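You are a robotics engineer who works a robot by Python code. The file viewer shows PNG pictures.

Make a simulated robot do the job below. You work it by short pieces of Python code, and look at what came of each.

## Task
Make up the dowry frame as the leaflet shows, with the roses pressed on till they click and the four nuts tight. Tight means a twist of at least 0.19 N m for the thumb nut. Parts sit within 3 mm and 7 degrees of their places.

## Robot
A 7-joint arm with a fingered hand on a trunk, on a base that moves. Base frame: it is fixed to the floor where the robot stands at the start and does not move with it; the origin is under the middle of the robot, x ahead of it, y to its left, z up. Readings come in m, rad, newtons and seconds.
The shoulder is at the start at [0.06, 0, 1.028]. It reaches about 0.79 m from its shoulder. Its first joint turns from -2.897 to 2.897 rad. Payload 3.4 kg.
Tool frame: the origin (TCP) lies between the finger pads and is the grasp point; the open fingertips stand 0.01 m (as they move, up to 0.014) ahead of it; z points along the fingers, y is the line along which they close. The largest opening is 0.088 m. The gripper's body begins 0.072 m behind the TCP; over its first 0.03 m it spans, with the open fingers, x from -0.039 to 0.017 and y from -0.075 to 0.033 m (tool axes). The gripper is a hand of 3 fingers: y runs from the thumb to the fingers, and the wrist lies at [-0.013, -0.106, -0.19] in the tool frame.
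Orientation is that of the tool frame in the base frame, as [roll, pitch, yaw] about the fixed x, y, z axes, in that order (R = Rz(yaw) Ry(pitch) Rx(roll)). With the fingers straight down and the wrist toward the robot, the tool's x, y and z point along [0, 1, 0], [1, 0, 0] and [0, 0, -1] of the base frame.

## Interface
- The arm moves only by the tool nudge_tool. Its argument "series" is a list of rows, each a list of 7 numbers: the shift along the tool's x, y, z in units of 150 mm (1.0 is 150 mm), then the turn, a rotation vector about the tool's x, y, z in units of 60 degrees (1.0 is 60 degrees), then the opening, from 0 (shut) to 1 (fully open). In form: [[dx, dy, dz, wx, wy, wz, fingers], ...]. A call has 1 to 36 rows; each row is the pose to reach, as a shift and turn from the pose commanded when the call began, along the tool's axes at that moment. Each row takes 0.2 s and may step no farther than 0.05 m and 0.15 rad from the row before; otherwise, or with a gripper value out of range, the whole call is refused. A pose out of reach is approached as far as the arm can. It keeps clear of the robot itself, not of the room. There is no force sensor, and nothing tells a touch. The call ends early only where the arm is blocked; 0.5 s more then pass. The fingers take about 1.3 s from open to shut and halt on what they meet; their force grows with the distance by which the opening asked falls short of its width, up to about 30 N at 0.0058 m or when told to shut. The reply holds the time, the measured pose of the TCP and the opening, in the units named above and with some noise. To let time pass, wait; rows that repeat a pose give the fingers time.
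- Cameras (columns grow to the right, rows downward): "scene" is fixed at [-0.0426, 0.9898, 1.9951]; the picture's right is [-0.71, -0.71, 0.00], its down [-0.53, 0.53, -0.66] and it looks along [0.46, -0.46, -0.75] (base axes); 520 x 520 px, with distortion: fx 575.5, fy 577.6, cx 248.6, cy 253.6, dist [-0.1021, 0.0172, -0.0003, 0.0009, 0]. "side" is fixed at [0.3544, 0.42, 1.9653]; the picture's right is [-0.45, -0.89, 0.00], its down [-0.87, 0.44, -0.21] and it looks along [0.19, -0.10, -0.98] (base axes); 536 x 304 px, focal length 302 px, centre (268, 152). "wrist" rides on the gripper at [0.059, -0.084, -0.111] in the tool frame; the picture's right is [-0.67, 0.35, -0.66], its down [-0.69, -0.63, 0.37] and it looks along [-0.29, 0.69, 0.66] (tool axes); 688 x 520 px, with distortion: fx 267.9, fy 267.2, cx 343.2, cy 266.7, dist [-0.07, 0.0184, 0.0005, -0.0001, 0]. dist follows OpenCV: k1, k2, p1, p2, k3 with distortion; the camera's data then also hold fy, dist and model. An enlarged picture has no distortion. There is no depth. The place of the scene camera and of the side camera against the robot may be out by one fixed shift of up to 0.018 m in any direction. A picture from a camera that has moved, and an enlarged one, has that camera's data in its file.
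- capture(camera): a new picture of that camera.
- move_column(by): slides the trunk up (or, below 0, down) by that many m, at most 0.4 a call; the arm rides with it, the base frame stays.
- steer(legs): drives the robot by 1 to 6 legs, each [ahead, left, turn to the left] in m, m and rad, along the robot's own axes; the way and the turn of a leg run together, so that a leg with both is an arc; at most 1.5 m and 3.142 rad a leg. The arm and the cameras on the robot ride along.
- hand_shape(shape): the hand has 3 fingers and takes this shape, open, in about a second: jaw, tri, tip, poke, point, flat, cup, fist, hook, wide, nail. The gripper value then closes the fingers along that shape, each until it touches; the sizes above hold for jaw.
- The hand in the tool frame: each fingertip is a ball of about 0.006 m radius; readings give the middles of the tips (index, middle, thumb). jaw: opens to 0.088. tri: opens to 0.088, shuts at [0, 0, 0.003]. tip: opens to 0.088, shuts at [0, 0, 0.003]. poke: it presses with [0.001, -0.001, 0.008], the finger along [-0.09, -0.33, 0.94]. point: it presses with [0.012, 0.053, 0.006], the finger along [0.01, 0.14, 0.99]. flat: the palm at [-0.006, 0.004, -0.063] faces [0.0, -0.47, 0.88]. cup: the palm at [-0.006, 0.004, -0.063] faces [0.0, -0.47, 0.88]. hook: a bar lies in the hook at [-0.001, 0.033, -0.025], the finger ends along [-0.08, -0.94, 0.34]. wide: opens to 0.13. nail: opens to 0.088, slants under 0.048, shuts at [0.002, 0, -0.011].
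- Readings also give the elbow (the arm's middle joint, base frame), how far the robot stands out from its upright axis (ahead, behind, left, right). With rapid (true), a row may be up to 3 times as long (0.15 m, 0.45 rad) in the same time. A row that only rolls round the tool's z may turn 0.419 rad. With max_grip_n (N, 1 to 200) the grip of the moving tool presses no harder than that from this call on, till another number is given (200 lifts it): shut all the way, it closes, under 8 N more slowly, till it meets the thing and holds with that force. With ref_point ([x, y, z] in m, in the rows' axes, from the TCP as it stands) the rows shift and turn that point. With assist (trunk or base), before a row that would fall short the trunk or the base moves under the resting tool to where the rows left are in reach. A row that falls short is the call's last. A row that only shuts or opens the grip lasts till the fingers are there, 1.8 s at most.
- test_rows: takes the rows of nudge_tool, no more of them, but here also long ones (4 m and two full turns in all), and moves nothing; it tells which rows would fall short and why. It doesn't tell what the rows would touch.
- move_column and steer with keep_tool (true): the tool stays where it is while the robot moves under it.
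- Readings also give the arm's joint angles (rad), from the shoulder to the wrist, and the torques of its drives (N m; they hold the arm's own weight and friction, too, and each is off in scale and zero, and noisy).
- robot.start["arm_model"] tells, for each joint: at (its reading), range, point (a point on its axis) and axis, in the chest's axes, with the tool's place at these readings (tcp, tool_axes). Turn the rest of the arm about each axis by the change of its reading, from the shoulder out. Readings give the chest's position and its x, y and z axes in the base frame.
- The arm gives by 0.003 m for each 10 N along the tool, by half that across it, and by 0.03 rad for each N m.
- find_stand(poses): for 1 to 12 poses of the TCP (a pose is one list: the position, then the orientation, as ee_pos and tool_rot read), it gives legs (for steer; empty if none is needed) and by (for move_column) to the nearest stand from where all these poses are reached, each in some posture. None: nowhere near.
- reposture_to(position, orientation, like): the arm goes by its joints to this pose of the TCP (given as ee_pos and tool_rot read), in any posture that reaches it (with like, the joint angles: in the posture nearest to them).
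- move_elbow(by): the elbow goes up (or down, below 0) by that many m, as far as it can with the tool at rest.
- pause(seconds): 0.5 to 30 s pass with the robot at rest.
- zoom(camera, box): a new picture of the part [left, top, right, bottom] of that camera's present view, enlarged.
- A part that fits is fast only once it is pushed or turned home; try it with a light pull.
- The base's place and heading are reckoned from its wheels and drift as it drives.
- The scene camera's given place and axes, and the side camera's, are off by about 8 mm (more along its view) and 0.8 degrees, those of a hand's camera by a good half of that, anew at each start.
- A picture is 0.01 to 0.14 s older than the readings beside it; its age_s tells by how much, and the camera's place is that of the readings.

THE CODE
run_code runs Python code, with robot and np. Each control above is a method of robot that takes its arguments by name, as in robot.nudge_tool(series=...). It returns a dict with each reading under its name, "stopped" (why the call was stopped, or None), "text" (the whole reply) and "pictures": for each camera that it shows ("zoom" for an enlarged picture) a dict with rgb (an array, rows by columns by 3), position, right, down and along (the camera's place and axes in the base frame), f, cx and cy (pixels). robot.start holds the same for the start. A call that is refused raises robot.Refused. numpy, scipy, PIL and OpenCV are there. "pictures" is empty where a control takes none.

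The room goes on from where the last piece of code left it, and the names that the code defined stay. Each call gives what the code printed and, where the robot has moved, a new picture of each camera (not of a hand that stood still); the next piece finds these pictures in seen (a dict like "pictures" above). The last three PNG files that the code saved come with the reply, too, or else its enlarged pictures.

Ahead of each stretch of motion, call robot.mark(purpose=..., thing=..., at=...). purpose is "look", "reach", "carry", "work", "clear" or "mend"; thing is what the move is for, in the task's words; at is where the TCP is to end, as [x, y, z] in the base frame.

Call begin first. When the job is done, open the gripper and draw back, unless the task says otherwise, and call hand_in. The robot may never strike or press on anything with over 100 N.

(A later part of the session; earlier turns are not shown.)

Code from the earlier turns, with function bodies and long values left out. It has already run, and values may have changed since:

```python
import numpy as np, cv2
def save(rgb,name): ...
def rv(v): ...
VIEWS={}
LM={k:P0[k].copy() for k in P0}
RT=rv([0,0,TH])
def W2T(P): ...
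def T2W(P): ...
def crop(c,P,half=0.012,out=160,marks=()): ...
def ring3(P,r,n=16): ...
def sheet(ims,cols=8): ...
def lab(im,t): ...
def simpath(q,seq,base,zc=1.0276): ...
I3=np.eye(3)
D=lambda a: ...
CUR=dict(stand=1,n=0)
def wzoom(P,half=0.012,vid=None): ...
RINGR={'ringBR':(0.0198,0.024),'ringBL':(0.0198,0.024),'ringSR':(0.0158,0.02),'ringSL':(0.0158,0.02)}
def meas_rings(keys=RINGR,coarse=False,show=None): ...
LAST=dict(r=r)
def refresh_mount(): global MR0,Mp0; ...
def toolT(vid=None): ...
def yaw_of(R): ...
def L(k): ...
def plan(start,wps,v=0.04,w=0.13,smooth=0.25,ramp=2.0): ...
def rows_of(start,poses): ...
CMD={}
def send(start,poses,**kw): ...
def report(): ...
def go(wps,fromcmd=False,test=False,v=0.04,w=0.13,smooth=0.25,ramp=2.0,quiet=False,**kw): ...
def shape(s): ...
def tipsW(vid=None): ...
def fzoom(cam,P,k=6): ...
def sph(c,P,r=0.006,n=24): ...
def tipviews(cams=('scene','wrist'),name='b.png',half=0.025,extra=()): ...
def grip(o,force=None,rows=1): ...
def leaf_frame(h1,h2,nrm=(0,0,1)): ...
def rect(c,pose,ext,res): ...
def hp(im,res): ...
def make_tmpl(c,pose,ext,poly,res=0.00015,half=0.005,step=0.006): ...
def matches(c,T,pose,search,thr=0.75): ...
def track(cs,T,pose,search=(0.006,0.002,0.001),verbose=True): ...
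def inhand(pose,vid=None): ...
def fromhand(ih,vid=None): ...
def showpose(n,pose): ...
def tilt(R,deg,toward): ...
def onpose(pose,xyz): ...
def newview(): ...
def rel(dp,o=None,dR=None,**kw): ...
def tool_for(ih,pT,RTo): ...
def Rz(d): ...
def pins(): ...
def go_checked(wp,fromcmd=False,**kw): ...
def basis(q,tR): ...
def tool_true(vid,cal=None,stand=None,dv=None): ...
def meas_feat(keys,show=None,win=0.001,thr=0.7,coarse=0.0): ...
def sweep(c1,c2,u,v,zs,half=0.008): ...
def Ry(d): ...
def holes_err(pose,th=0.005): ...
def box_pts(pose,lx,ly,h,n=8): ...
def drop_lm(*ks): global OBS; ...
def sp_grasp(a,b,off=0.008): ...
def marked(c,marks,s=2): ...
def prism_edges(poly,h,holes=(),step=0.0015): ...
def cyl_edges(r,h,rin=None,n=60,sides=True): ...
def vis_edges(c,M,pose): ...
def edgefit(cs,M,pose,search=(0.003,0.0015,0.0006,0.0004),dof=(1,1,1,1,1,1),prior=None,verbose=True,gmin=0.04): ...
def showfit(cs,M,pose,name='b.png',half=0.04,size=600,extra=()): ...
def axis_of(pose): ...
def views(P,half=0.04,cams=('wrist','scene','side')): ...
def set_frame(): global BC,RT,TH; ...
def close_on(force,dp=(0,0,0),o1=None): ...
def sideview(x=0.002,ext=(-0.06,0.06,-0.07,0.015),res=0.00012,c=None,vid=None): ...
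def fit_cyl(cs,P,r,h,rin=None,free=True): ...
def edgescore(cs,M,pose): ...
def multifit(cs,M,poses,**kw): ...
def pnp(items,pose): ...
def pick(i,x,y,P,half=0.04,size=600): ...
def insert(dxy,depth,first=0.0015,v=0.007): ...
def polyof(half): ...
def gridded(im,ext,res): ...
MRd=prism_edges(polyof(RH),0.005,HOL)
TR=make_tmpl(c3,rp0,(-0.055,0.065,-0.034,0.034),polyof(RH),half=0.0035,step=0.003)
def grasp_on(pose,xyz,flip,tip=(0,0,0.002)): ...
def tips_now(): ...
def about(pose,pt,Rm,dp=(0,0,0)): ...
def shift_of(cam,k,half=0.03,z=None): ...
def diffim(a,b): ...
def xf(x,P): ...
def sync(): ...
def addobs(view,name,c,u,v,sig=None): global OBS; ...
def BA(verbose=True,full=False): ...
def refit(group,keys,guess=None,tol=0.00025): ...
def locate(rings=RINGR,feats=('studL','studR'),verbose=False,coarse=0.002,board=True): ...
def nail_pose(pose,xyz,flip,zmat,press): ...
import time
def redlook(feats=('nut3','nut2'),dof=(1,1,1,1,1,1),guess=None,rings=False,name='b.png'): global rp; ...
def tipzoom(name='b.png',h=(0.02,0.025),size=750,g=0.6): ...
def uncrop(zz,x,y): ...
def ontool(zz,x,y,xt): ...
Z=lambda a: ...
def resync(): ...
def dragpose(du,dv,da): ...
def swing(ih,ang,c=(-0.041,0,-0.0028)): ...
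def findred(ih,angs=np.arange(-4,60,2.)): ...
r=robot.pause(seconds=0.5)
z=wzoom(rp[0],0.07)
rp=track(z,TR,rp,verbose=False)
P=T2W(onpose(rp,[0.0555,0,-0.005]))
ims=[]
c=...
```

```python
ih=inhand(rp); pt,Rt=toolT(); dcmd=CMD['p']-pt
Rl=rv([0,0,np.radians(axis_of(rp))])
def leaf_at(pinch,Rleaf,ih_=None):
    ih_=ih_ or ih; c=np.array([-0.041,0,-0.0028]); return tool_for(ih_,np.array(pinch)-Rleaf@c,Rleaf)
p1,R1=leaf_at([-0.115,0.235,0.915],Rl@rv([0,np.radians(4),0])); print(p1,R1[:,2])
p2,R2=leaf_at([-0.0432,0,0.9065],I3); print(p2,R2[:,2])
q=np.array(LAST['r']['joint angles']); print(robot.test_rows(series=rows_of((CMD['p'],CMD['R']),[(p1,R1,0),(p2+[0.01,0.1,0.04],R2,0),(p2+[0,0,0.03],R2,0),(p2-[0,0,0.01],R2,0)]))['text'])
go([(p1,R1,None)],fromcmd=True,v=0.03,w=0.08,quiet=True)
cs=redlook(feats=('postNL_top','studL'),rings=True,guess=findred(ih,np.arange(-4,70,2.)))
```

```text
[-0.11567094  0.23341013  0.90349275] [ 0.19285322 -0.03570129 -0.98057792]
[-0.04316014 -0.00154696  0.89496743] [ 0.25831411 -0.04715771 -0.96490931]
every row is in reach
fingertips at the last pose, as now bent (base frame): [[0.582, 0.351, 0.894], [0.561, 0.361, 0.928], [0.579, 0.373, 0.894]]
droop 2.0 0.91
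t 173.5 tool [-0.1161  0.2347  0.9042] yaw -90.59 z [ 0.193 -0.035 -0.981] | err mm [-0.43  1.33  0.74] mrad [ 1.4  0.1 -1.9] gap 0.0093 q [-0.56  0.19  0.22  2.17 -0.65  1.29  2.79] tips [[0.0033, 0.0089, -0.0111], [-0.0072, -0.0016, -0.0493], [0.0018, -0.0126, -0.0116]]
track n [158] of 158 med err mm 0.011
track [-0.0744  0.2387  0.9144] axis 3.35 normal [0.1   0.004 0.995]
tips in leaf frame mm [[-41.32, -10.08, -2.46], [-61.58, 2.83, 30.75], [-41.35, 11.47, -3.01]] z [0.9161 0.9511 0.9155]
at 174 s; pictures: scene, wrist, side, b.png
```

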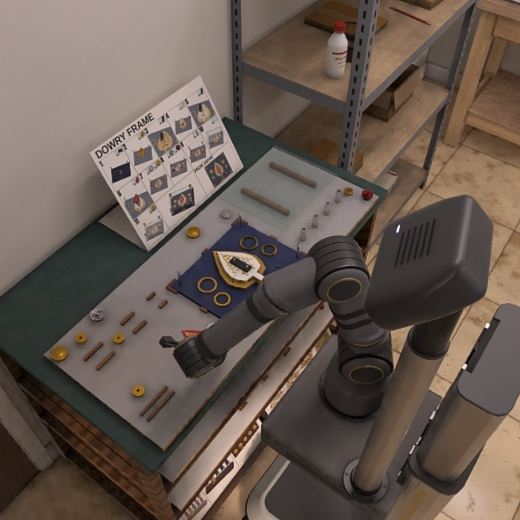

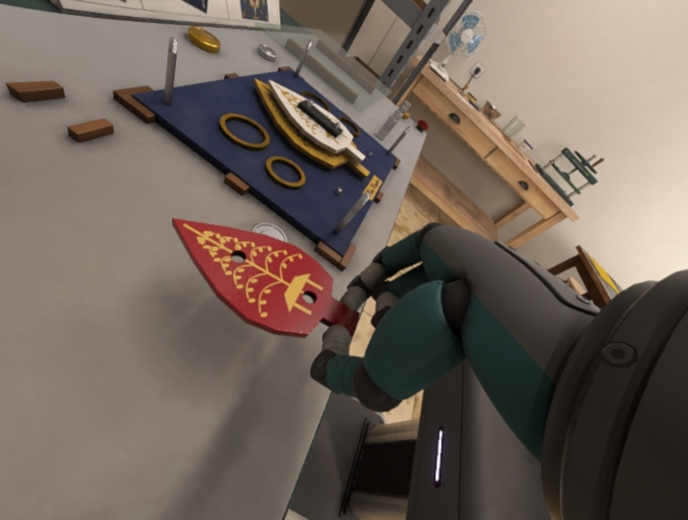

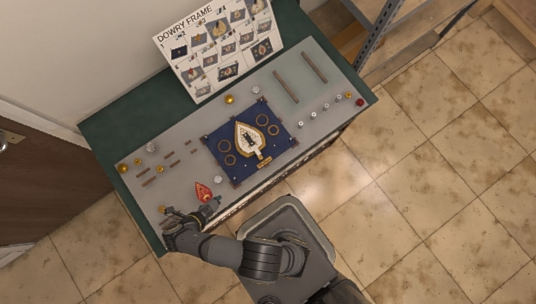

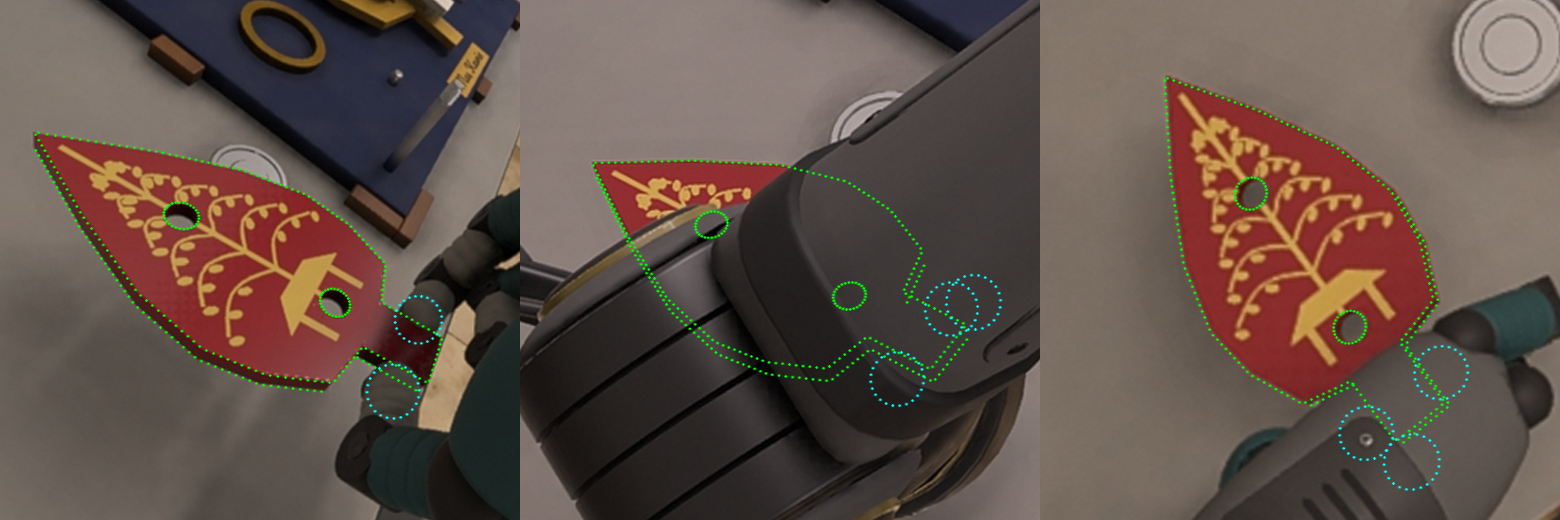

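```python
ih=inhand(rp); pc,ax=pins()
Rup_=rv([0,0,np.radians(ax)])@rv([0,np.radians(-1.5),0])
pa,Ra=leaf_at([-0.075,0.18,0.940],Rup_); pb,Rb=leaf_at([-0.045,0.06,0.940],Rup_); ph,Rh=leaf_at([pc[0]-0.041,pc[1],0.9070],Rup_)
go_checked([(pa,Ra,None),(pb,Rb,None),(ph+[0,0.003,0.014],Rh,None),(ph,Rh,None)],fromcmd=True,v=0.035,quiet=True)
locate(); cs=redlook(feats=(),guess=findred(ih,np.arange(-4,40,1.))); holes_err(rp)
```

```text
t 176.1 tool [-0.0456 -0.0029  0.8952] yaw -94.48 z [ 0.316 -0.043 -0.948] | err mm [-3.07 -1.47 -0.38] mrad [ 6.9 -4.2 -4.2] gap 0.0094 q [-0.15  0.11 -0.17  2.34 -1.1   0.76  2.58] tips [[0.0033, 0.0089, -0.0111], [-0.0072, -0.0016, -0.0493], [0.0021, -0.0129, -0.0114]]
droop 1.0 0.63
t 176.1 tool [-0.0456 -0.0029  0.8951] yaw -94.48 z [ 0.316 -0.043 -0.948] | err mm [-3.07 -1.47 -0.39] mrad [ 6.9 -4.2 -4.2] gap 0.0094 q [-0.15  0.11 -0.17  2.34 -1.1   0.76  2.58] tips [[0.0033, 0.0089, -0.0111], [-0.0072, -0.0016, -0.0493], [0.0021, -0.0129, -0.0114]]
track n [158] of 158 med err mm 0.014
track [-0.0046 -0.0037  0.9076] axis -2.9 normal [ 0.049 -0.036  0.998]
tips in leaf frame mm [[-41.56, -10.1, -2.47], [-64.98, 2.67, 28.64], [-42.17, 11.69, -3.74]] z [0.9069 0.9396 0.9064]
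hole bottom - pin top, mm: near [-2.45 -2.58  2.48] far [-2.82 -4.53  0.6 ]
at 176 s; pictures: scene, wrist, side, a.png, b.png
```

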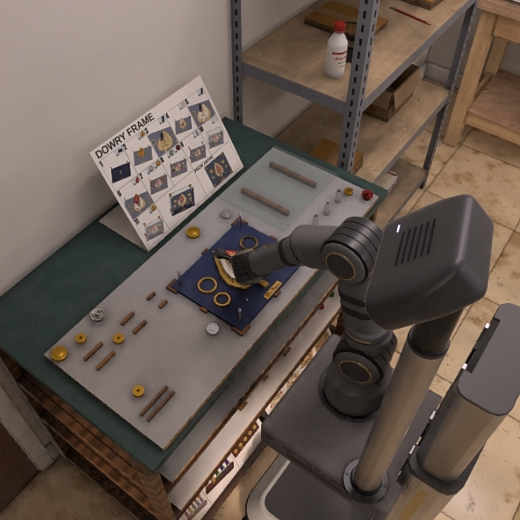

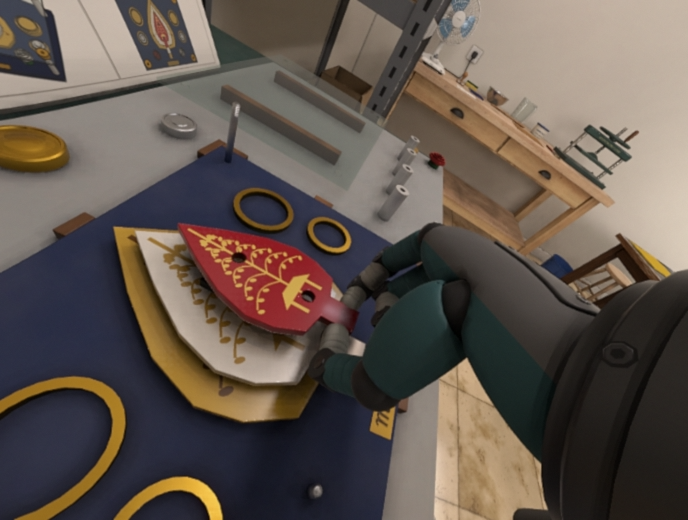

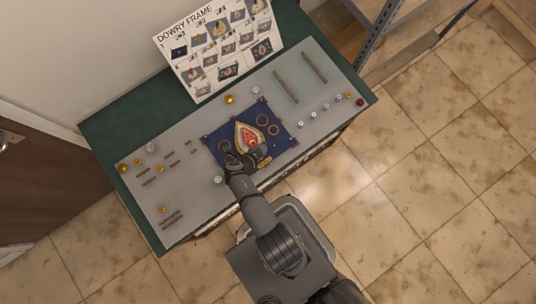

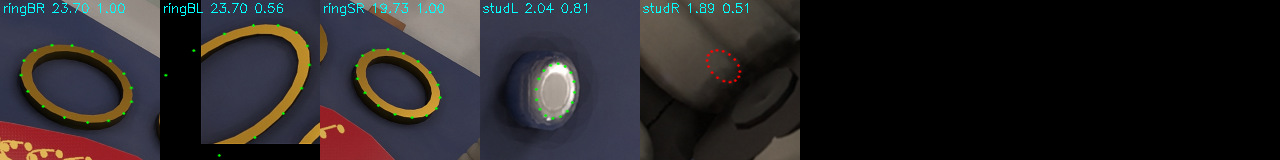

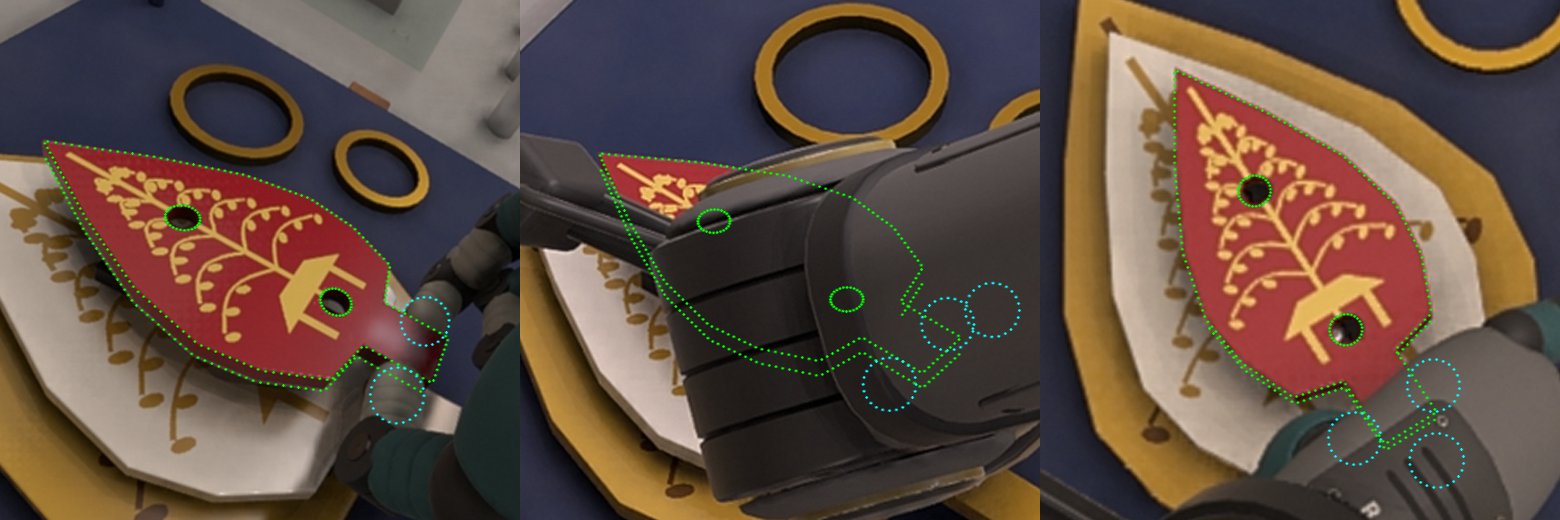

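```python
def correct(pose,target_p,target_R,**kw):
    "move the held part from its measured pose to the target (T frame), relative to the command"
    Rc=RT.T@pose[1]; pcur=W2T(pose[0]); dR=target_R@Rc.T; pt,Rt=toolT(); pn=np.array(target_p)+dR@(pt-pcur)
    return go([(CMD['p']+pn-pt,dR@CMD['R'],None)],fromcmd=True,quiet=True,**kw)
ih=inhand(rp)
correct(rp,[pc[0],pc[1],0.9082],rv([0,0,np.radians(ax)])@rv([np.radians(1.0),np.radians(0.8),0]),v=0.006,w=0.04)
locate(); cs=redlook(feats=(),guess=fromhand(ih)); holes_err(rp)
```

```text
t 177.1 tool [-4.240e-02  6.000e-04  8.949e-01] yaw -91.65 z [ 0.348 -0.045 -0.936] | err mm [-2.67  0.56  0.24] mrad [ 4.1  0.1 -3.4] gap 0.0094 q [-0.16  0.1  -0.17  2.37 -1.19  0.74  2.66] tips [[0.0033, 0.0089, -0.0111], [-0.0072, -0.0016, -0.0493], [0.0021, -0.0129, -0.0114]]
t 177.1 tool [-4.240e-02  6.000e-04  8.949e-01] yaw -91.65 z [ 0.348 -0.045 -0.936] | err mm [-2.67  0.56  0.24] mrad [ 4.1  0.1 -3.4] gap 0.0094 q [-0.16  0.1  -0.17  2.37 -1.19  0.74  2.66] tips [[0.0033, 0.0089, -0.0111], [-0.0072, -0.0016, -0.0493], [0.0021, -0.0129, -0.0114]]
track n [158] of 158 med err mm 0.016
track [-0.0016  0.0012  0.9073] axis -1.26 normal [ 0.055 -0.03   0.998]
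tips in leaf frame mm [[-41.52, -10.08, -2.49], [-66.35, 2.61, 27.55], [-42.55, 11.67, -4.11]] z [0.9068 0.9385 0.9058]
hole bottom - pin top, mm: near [0.56 1.72 2.26] far [0.22 0.9  0.18]
at 177 s; pictures: scene, wrist, side, a.png, b.png
```

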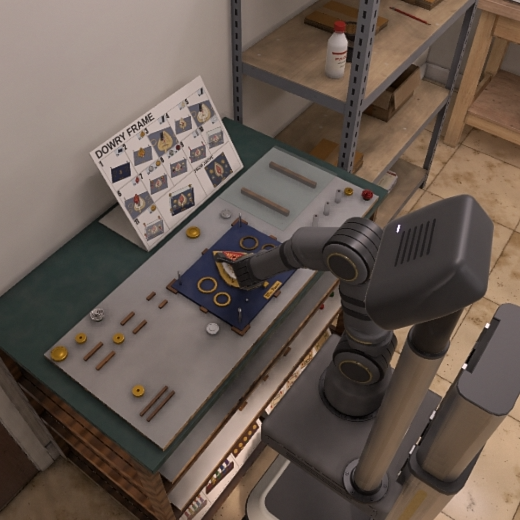

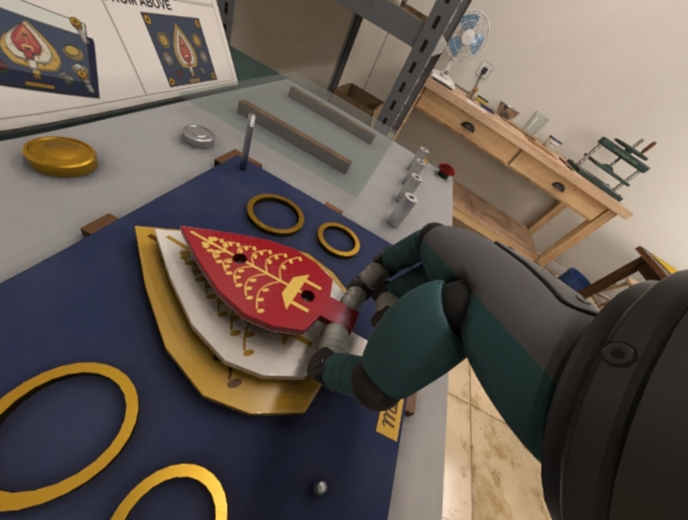

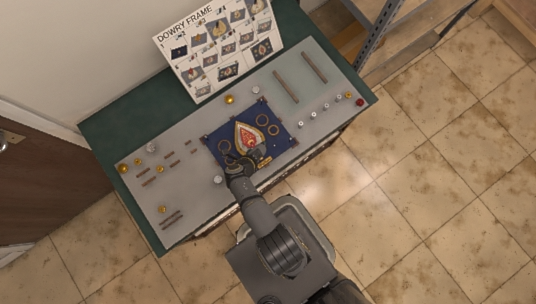

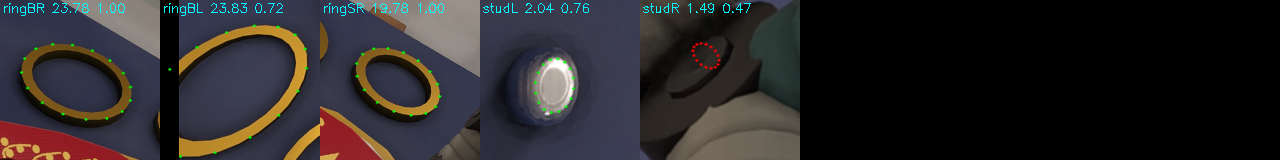

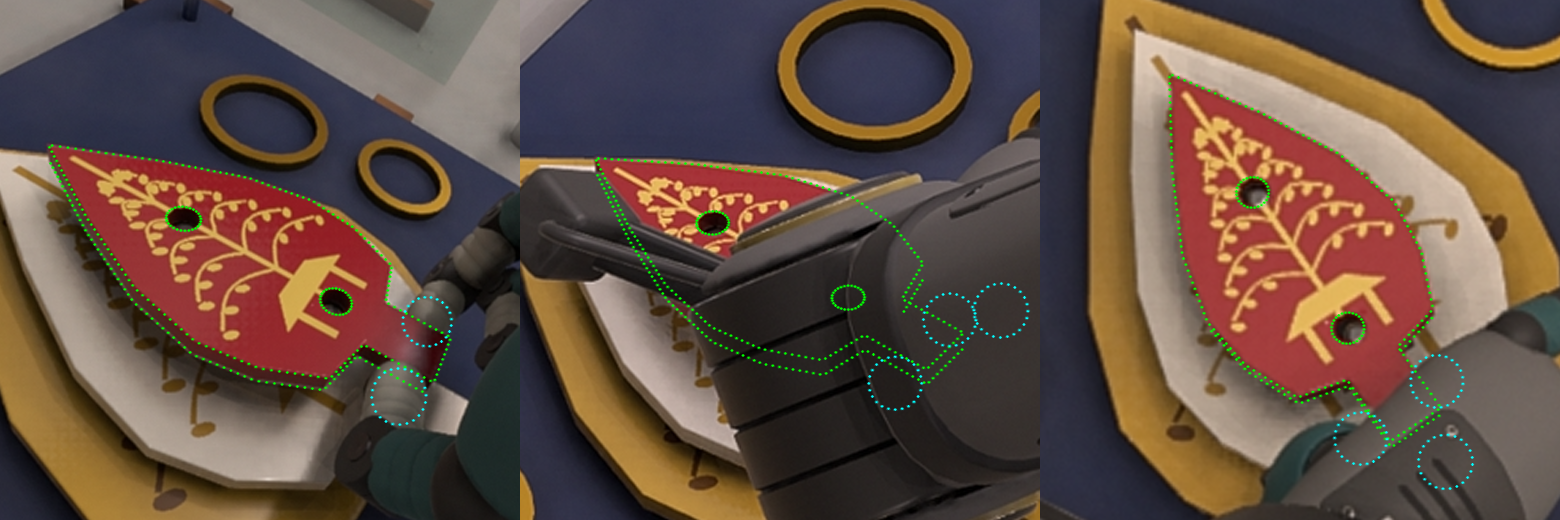

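```python
ih=inhand(rp); insert((-0.0003,-0.0015),0.0085,first=0.0012,v=0.004)
locate(); cs=redlook(feats=(),guess=findred(ih,np.arange(-10,10,1.))); holes_err(rp)
```

```text
t 178.4 tool [-0.0425 -0.0015  0.8863] yaw -91.71 z [ 0.349 -0.045 -0.936] | err mm [-2.53  0.03  0.13] mrad [ 4.1 -0.1 -4.6] gap 0.0093 q [-0.16  0.13 -0.18  2.38 -1.23  0.72  2.7 ] tips [[0.0033, 0.0089, -0.0111], [-0.0072, -0.0016, -0.0493], [0.0021, -0.013, -0.0118]]
droop 1.0 0.64
t 178.4 tool [-0.0425 -0.0015  0.8863] yaw -91.71 z [ 0.349 -0.045 -0.936] | err mm [-2.53  0.03  0.13] mrad [ 4.1 -0.1 -4.6] gap 0.0093 q [-0.16  0.13 -0.18  2.38 -1.23  0.72  2.7 ] tips [[0.0033, 0.0089, -0.0111], [-0.0072, -0.0016, -0.0493], [0.0021, -0.013, -0.0118]]
track n [158] of 158 med err mm 0.014
track [-2.300e-03  8.000e-04  8.999e-01] axis 0.6 normal [0.016 0.01  1.   ]
tips in leaf frame mm [[-41.37, -10.22, -2.51], [-64.58, 2.08, 28.95], [-41.85, 11.72, -2.87]] z [0.8982 0.9299 0.8976]
hole bottom - pin top, mm: near [ 0.02  0.43 -5.87] far [-0.25  0.91 -6.37]
at 178 s; pictures: scene, wrist, side, a.png, b.png
```

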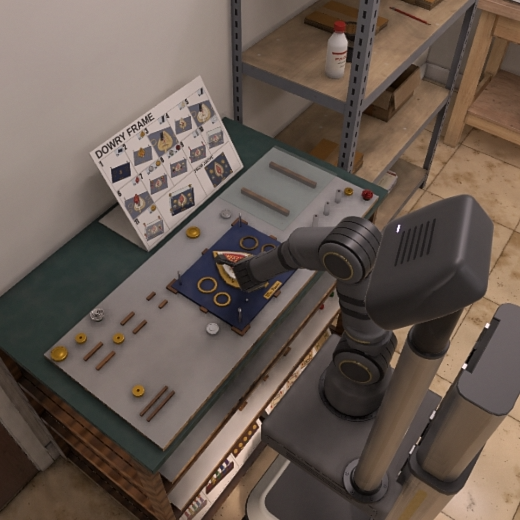

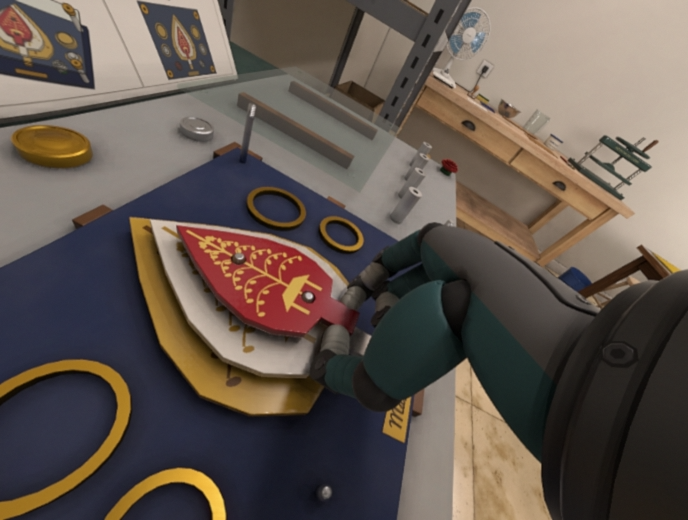

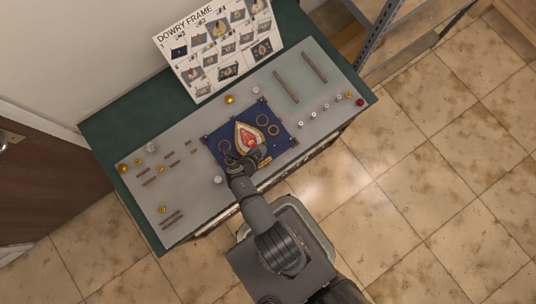

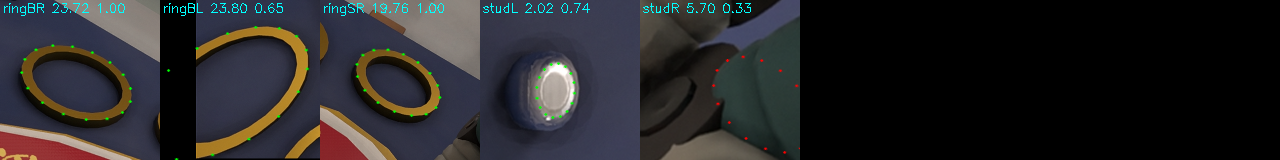

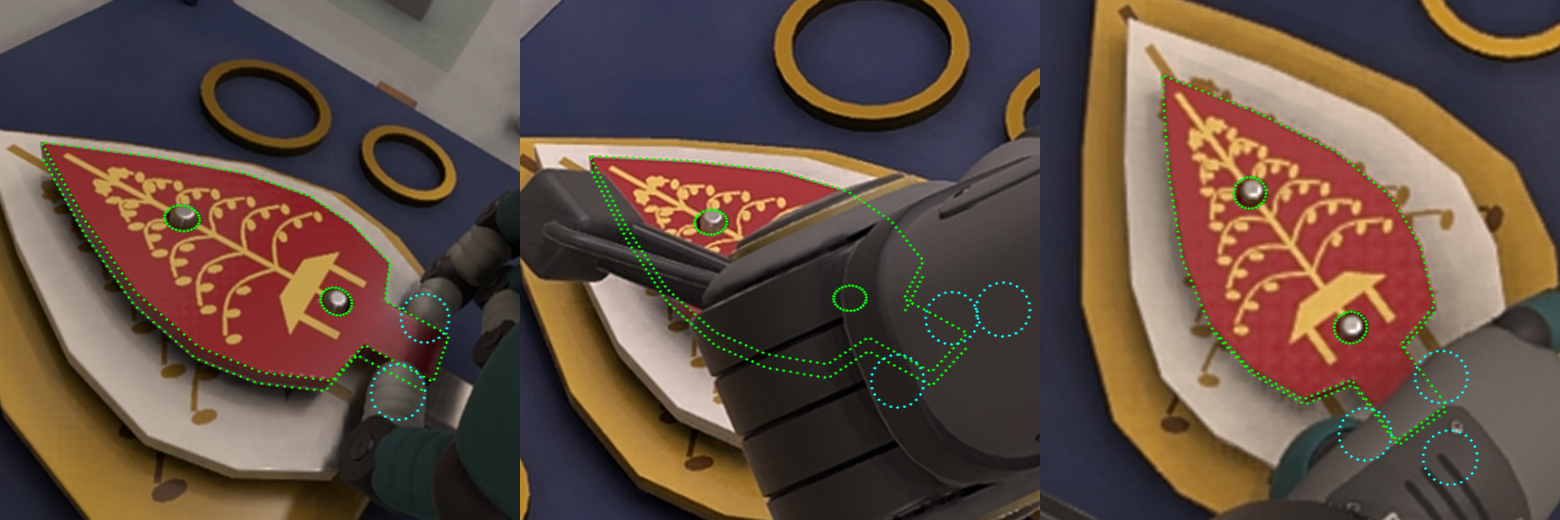

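```python
ims=[]
for k in('gold1','silv1','silv2','gold2'):
    P=LM[k]
    for c in (wzoom(P,0.025),fzoom('scene',P),fzoom('side',P)):
        ims.append(lab(crop(c,P,0.03,330),k) if c is not None else np.zeros((330,330,3),np.uint8))
save(sheet([ims[3*i+j] for j in range(3) for i in range(4)],4),'b.png')
```

```text
at 178 s; pictures: b.png
```

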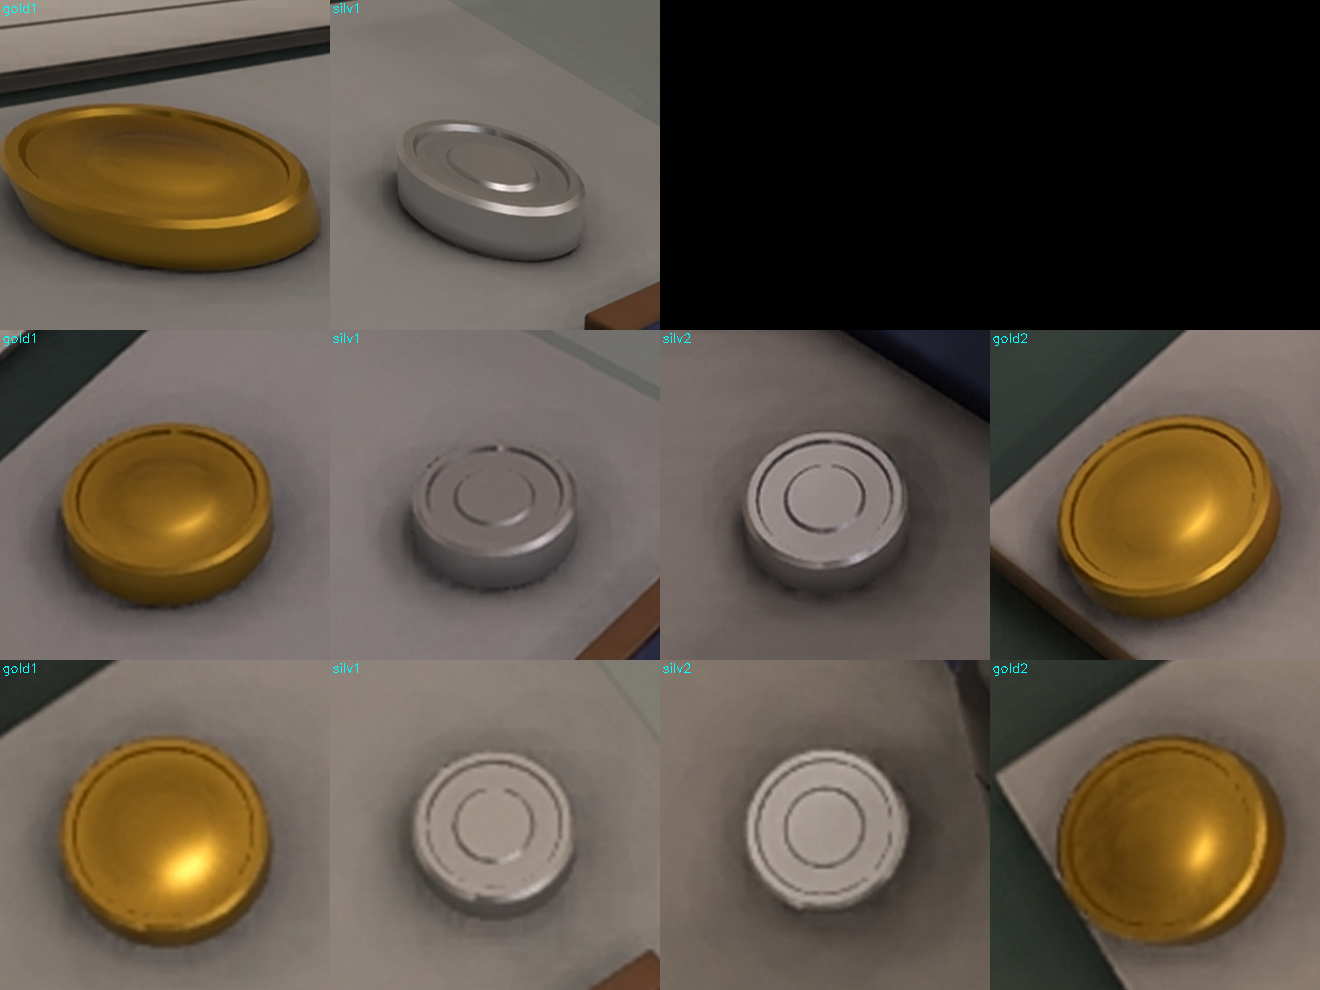

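```python
def fitcyl(k,rs,hs,cams=('wrist','scene','side')):
    P=LM[k]; cs=[c for c in views(P,0.025,cams) if c is not None]; best=[]
    for r in rs:
        for h in hs:
            M=cyl_edges(r,h); g=edgefit(cs,M,(np.r_[P[:2],0.856+h],RT),search=(0.002,0.0008,0.0004),dof=(1,1,1,0,0,0),verbose=False); best.append((edgescore(cs,M,g).sum(),r,h,g))
    best.sort(key=lambda b:-b[0]); print(k,[(round(b[0],2),b[1],b[2],W2T(b[3][0]).round(4).tolist()) for b in best[:4]]); return cs,best[0]
out={}
for k,rs in(('gold1',(0.0185,0.0188,0.019)),('silv1',(0.0145,0.0148,0.015))):
    out[k]=fitcyl(k,rs,(0.007,0.008,0.009,0.010))
save(sheet([crop(c,b[3][0],0.025,480,[(b[3][0]+vis_edges(c,cyl_edges(b[1],b[2]),b[3])[0]@b[3][1].T,(0,255,0))]) for cs,b in out.values() for c in cs],3),'b.png')
```

```text
gold1 [(np.float64(2.96), 0.0188, 0.009, [0.1827, -0.0334, 0.8652]), (np.float64(2.95), 0.0188, 0.008, [0.1828, -0.0334, 0.8651]), (np.float64(2.91), 0.0185, 0.008, [0.1824, -0.0333, 0.8651]), (np.float64(2.91), 0.019, 0.008, [0.183, -0.0334, 0.8651])]
silv1 [(np.float64(2.39), 0.015, 0.009, [0.1541, -0.1389, 0.8651]), (np.float64(2.37), 0.015, 0.007, [0.1538, -0.1386, 0.8654]), (np.float64(2.35), 0.0148, 0.009, [0.1539, -0.1386, 0.8652]), (np.float64(2.3), 0.0148, 0.007, [0.1537, -0.1385, 0.8653])]
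at 178 s; pictures: b.png
```

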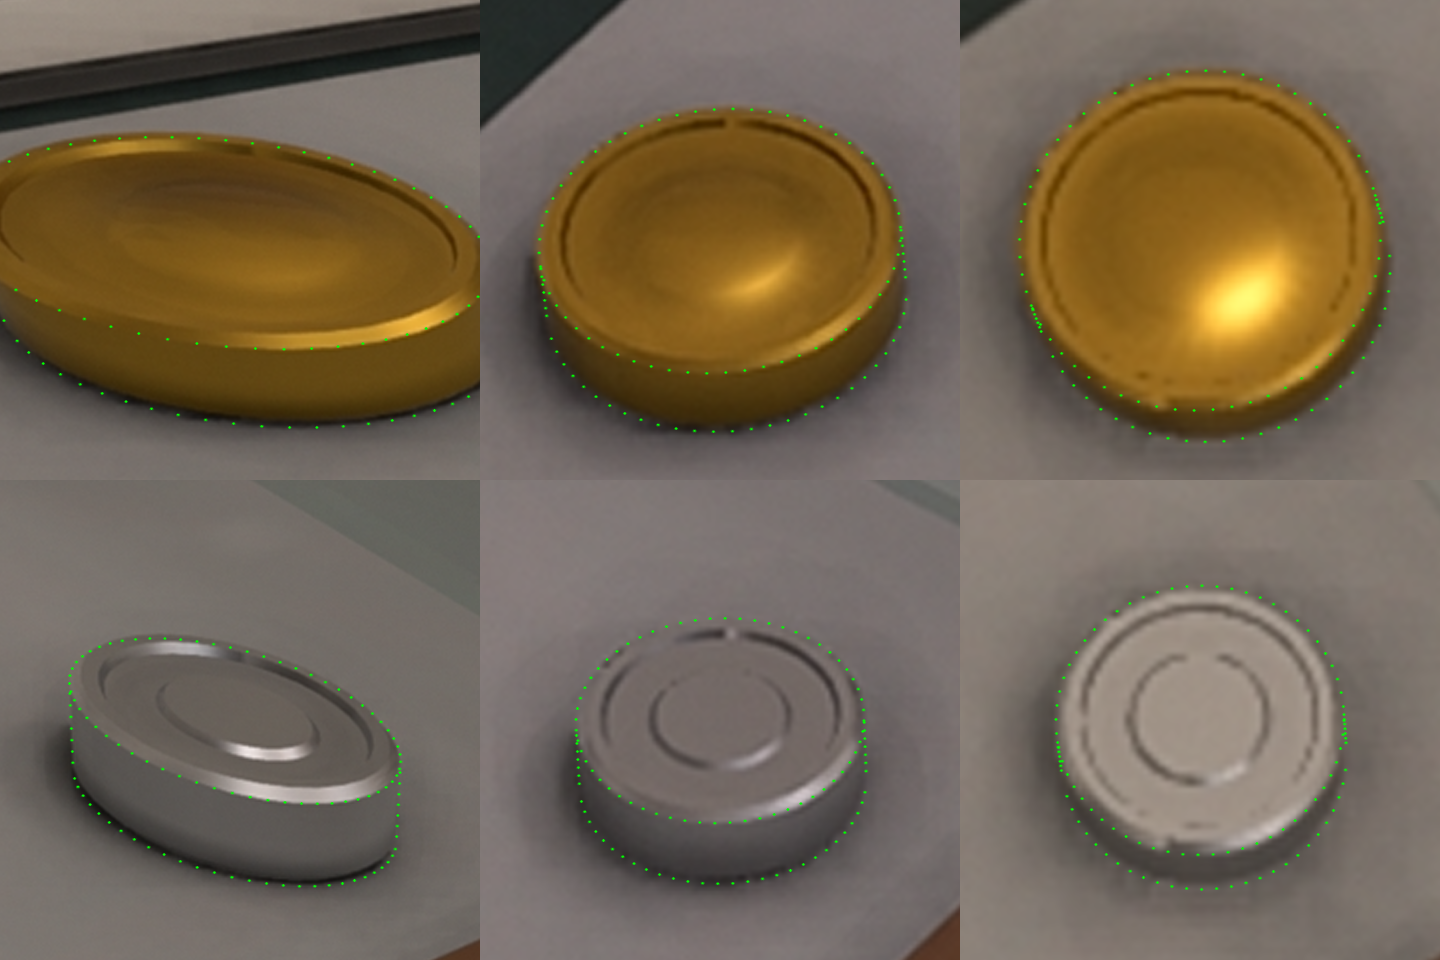

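```python
MC={'s':cyl_edges(0.015,0.0083),'g':cyl_edges(0.019,0.0083)}
def coinfit(kind,P,cams=('wrist','scene','side'),dof=(1,1,0,0,0,0),R=None,search=(0.003,0.001,0.0004),show=True,extra=()):
    cs=[c for c in views(P,0.025,cams) if c is not None]; g=edgefit(cs,MC[kind],(np.array(P),RT if R is None else R),search=search,dof=dof,verbose=False); sc=edgescore(cs,MC[kind],g)
    print('coin',W2T(g[0]).round(4),'normal',(RT.T@g[1])[:,2].round(3),'score',sc)
    if show: showfit(cs,MC[kind],g,half=0.035,size=500,extra=extra)
    return g
cp=coinfit('s',np.r_[LM['silv2'][:2],0.8651],('scene','side'),show=False)
JT=np.array([-0.001,0,0.0032])
def over(P,yaw,z,tip=JT): R=D(yaw); return np.r_[np.array(P)[:2],z]-R@tip,R
pg,Rg=over(W2T(cp[0]),-25,0.8642)
p0=CMD['p'].copy(); R0=CMD['R']
robot.mark(purpose='clear',thing='red leaf',at=list(T2W(p0+[0,0,0.035])))
send((p0,R0,0.0),[(p0,R0,0.24),(p0+[0,0,0.003],R0,0.28),(p0+[-0.002,0,0.016],R0,0.3)])
robot.mark(purpose='reach',thing='silver coin',at=list(T2W(pg)))
go_checked([(np.r_[-0.04,0.02,0.928],tilt(D(-82),12,0),0.5),(np.r_[-0.045,0.14,0.93],D(-40),0.9),(pg+[0,0,0.035],Rg,1.0)],fromcmd=True,v=0.04,quiet=True)
shape('jaw'); newview()
g=(T2W([pc[0],pc[1],0.899]),RT); c2=[fzoom('scene',g[0]),fzoom('side',g[0])]; rp=edgefit(c2,MRd,g); showpose('red',rp); showfit(c2,MRd,rp,'c.png',half=0.08,size=600)
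locate(feats=('postFL_top','pinF_top','pinN_top')); cp=coinfit('s',cp[0])
```

```text
coin [-0.0524  0.1755  0.8667] normal [0. 0. 1.] score [0.72 0.72]
jaw 0.0857 [[0.0045, 0.049, 0.0016], [-0.0086, 0.0444, 0.004], [-0.0002, -0.0498, 0.001]]
edgefit n [306, 273] within 0.15mm 0.45
red [-2.400e-03  6.000e-04  8.989e-01] axis 0.94 normal [-0.    -0.002  1.   ]
t 184.0 tool [-0.0538  0.1762  0.9015] yaw -25.48 z [ 0.002  0.002 -1.   ] | err mm [-1.76 -0.28 -0.9 ] mrad [ 2.3 -2.3 -8.4] gap 0.0857 q [-0.34 -0.06  0.02  2.44 -1.05  0.52  1.68] tips [[0.0045, 0.049, 0.0016], [-0.0086, 0.0444, 0.004], [-0.0002, -0.0498, 0.001]]
coin [-0.0523  0.1752  0.8667] normal [0. 0. 1.] score [0.54 0.31 0.31]
at 184 s; pictures: scene, wrist, side, c.png, a.png, b.png
```

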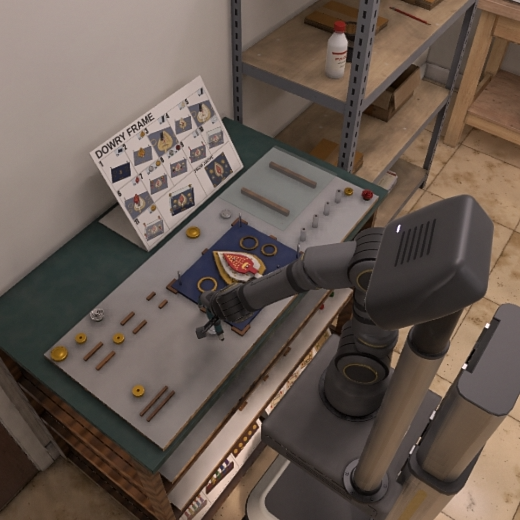

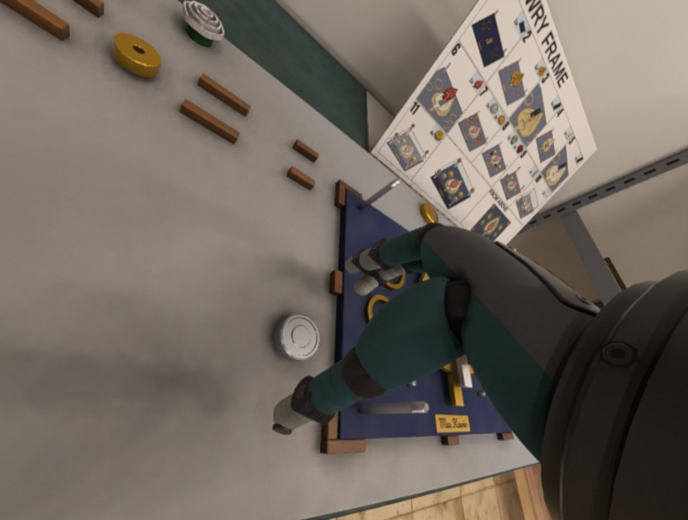

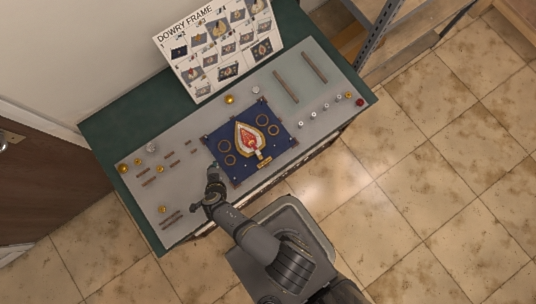

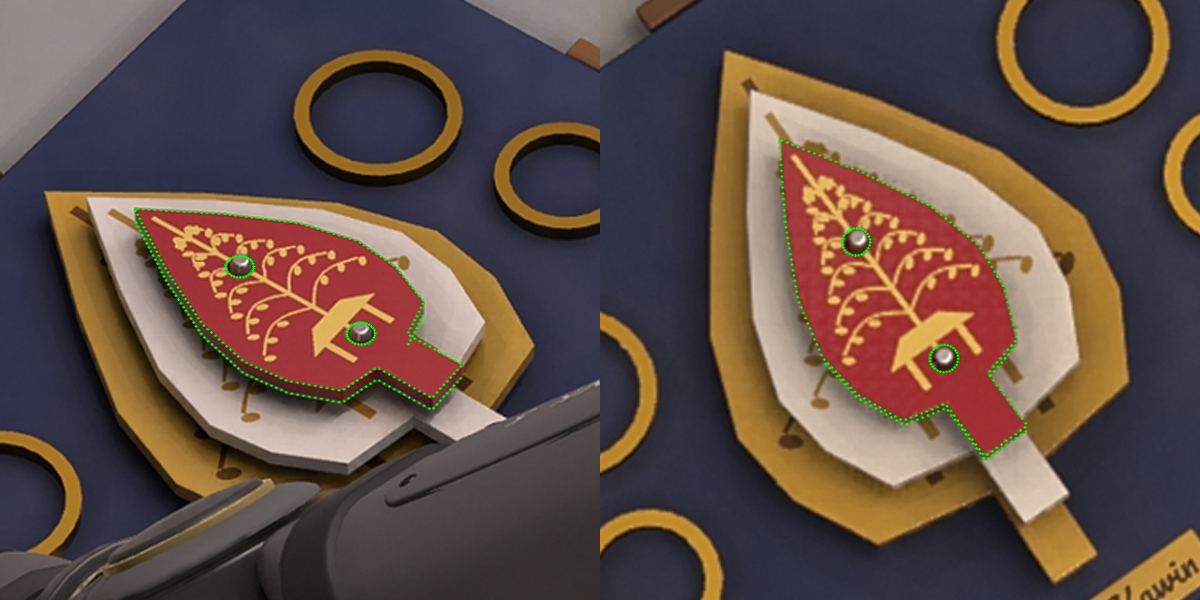

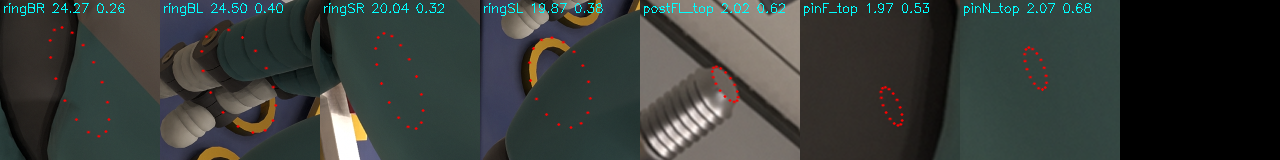

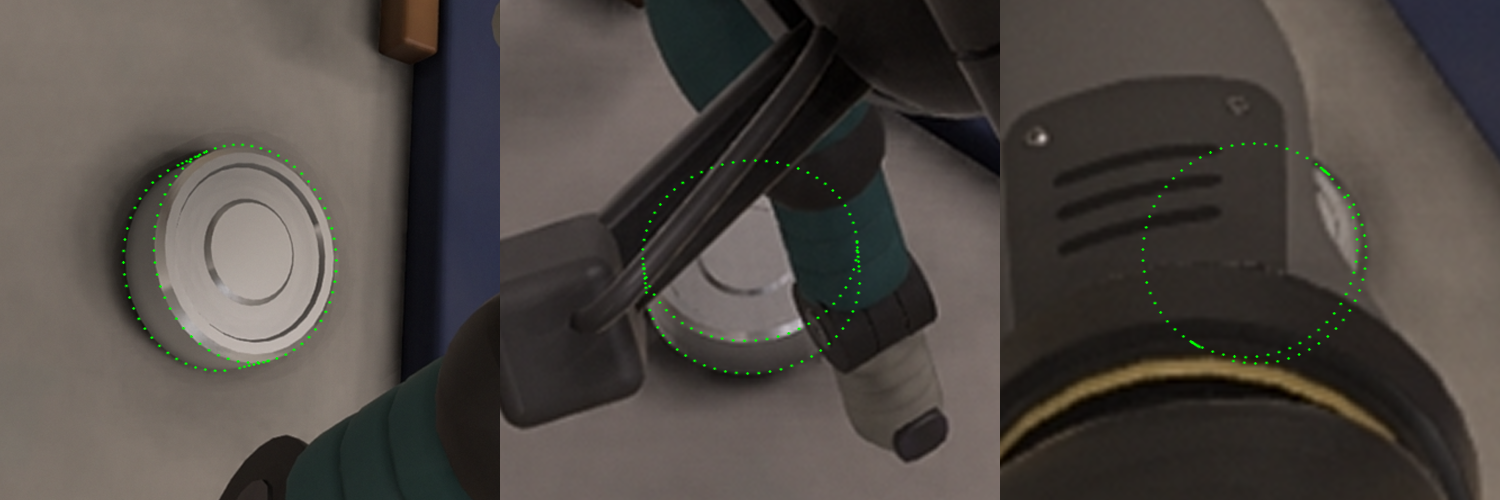

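```python
cp=coinfit('s',T2W([-0.0515,0.175,0.8651]),('wrist','scene'),show=False)
pg,Rg=over(W2T(cp[0]),-25,0.8645)
go([(pg+[0,0,0.018],Rg,0.5),(pg+[0,0,0.001],Rg,0.46)],v=0.012,quiet=True)
def tipsrel(pose): tw=tipsW(); d=(tw-pose[0])@RT; p,R=toolT(); print('tips rel (u,v,z) mm',(d*1000).round(1).tolist(),'radii',(np.hypot(d[:,0],d[:,1])*1000).round(1),'| centre in tool',(R.T@(W2T(pose[0])-p)*1000).round(2))
meas_feat(('nut2','nut1'),None,win=0.0008,coarse=0.002); BA(False); report(); cp=coinfit('s',cp[0],('wrist','scene')); tipsrel(cp)
```

```text
coin [-0.052   0.1743  0.8651] normal [0. 0. 1.] score [0.8  0.29]
t 185.7 tool [-0.0506  0.1769  0.8698] yaw -24.99 z [ 0.004  0.004 -1.   ] | err mm [1.03 1.72 1.13] mrad [ 3.6 -3.9  0.2] gap 0.0396 q [-0.34  0.05  0.02  2.45 -1.27  0.46  1.92] tips [[0.0053, 0.0261, 0.0045], [-0.009, 0.0263, 0.0033], [0.0, -0.0252, 0.0032]]
coin [-0.0511  0.1751  0.8651] normal [0. 0. 1.] score [0.78 0.17]
tips rel (u,v,z) mm [[26.5, -4.4, 0.3], [20.6, -17.4, 1.4], [-22.3, 12.5, 1.5]] radii [26.8 27.  25.6] | centre in tool [-1.91  0.28  4.72]
at 186 s; pictures: scene, wrist, side, b.png
```

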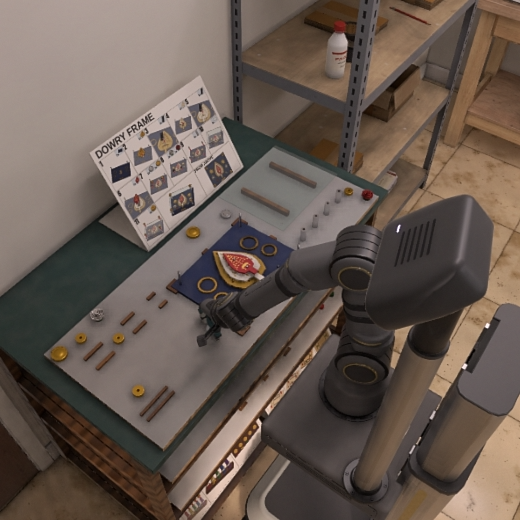

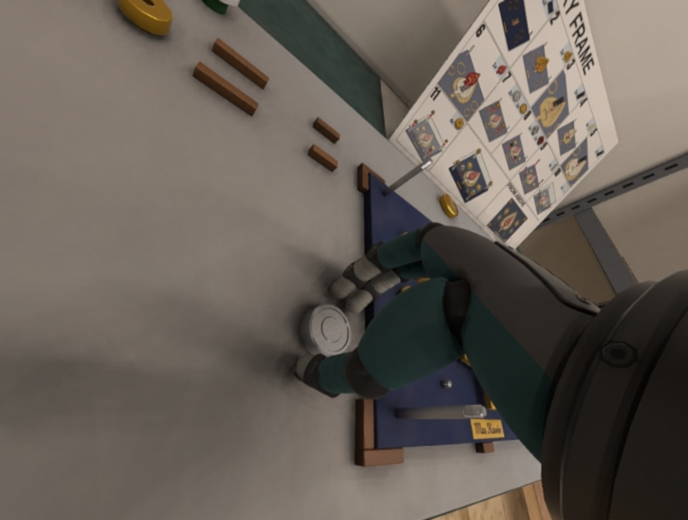

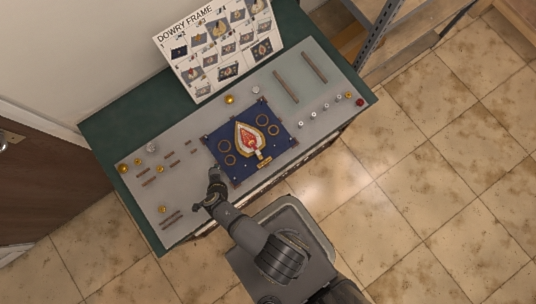

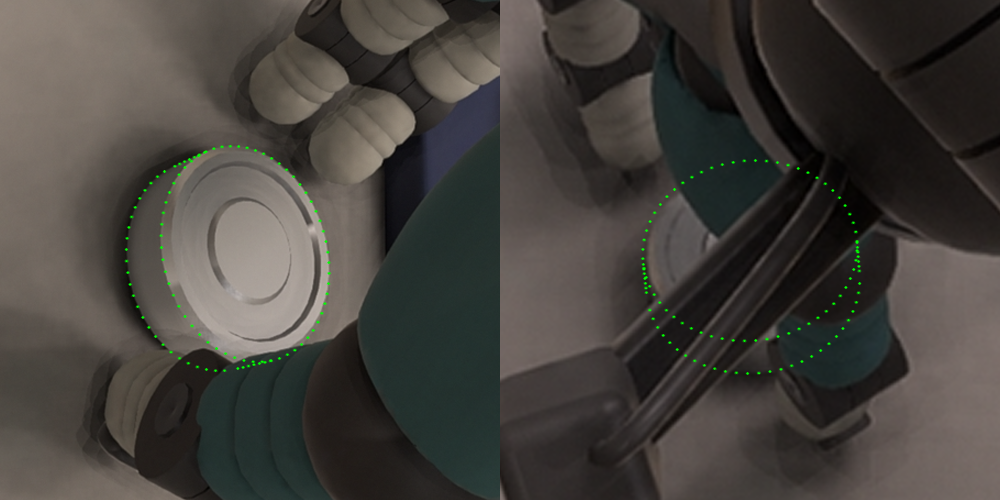

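```python
close_on(3,(-0.0003,-0.0005,-0.0022),0.46); report()
cp=coinfit('s',cp[0],('wrist',),show=False); tipsrel(cp); ih=inhand(cp)
def coin_to(ih,ring,zbot,yaw):
    R=D(yaw); return np.r_[L(ring)[:2],zbot+0.0091]-R@ih[0],R
ph,Rh=coin_to(ih,'ringSL',0.8735,-25)
robot.mark(purpose='carry',thing='silver coin',at=list(T2W(ph-[0,0,0.004])))
p0=CMD['p'].copy()
go_checked([(p0+[0,-0.002,0.024],Rh,None),(ph+[-0.004,0.01,0.012],Rh,None),(ph,Rh,None)],fromcmd=True,v=0.018,quiet=True)
locate(feats=('postFL_top','studL','postNL_top')); g=fromhand(ih); cp=coinfit('s',g[0],R=g[1],dof=(1,1,1,1,1,0),search=(0.001,0.0005,0.0003),extra=[(ring3(LM['ringSL'],r_,48),(255,0,0)) for r_ in RINGR['ringSL']]); tipsrel(cp)
```

```text
t 187.1 tool [-0.051   0.1769  0.8672] yaw -24.93 z [ 0.004  0.001 -1.   ] | err mm [0.89 2.23 0.75] mrad [ 1.4 -4.3  1.1] gap 0.0207 q [-0.34  0.06  0.02  2.46 -1.29  0.46  1.94] tips [[0.0058, 0.0166, 0.004], [-0.0088, 0.0166, 0.0032], [-0.0006, -0.0207, 0.0036]]
coin [-0.0525  0.1757  0.8651] normal [0. 0. 1.] score [0.61]
tips rel (u,v,z) mm [[19.0, -0.5, -1.8], [12.9, -13.8, -1.0], [-17.5, 9.4, -1.5]] radii [19.1 18.9 19.8] | centre in tool [-1.75 -0.88  2.14]
t 189.2 tool [-0.0186  0.1006  0.8863] yaw -24.95 z [ 0.001  0.001 -1.   ] | err mm [-0.04  1.42  1.59] mrad [ 1.2 -1.2  0.9] gap 0.0206 q [-0.18  0.05 -0.13  2.38 -1.16  0.3   1.55] tips [[0.0058, 0.0166, 0.004], [-0.0087, 0.0164, 0.0037], [0.0008, -0.0194, 0.0029]]
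coin [-0.0191  0.0982  0.8824] normal [-0.012  0.002  1.   ] score [0.62 0.19 0.16]
tips rel (u,v,z) mm [[18.0, 0.7, -0.0], [11.7, -12.4, 0.2], [-16.8, 11.4, 1.0]] radii [18.  17.  20.2] | centre in tool [-2.43  0.58  3.94]
at 189 s; pictures: scene, wrist, side, a.png, b.png
```

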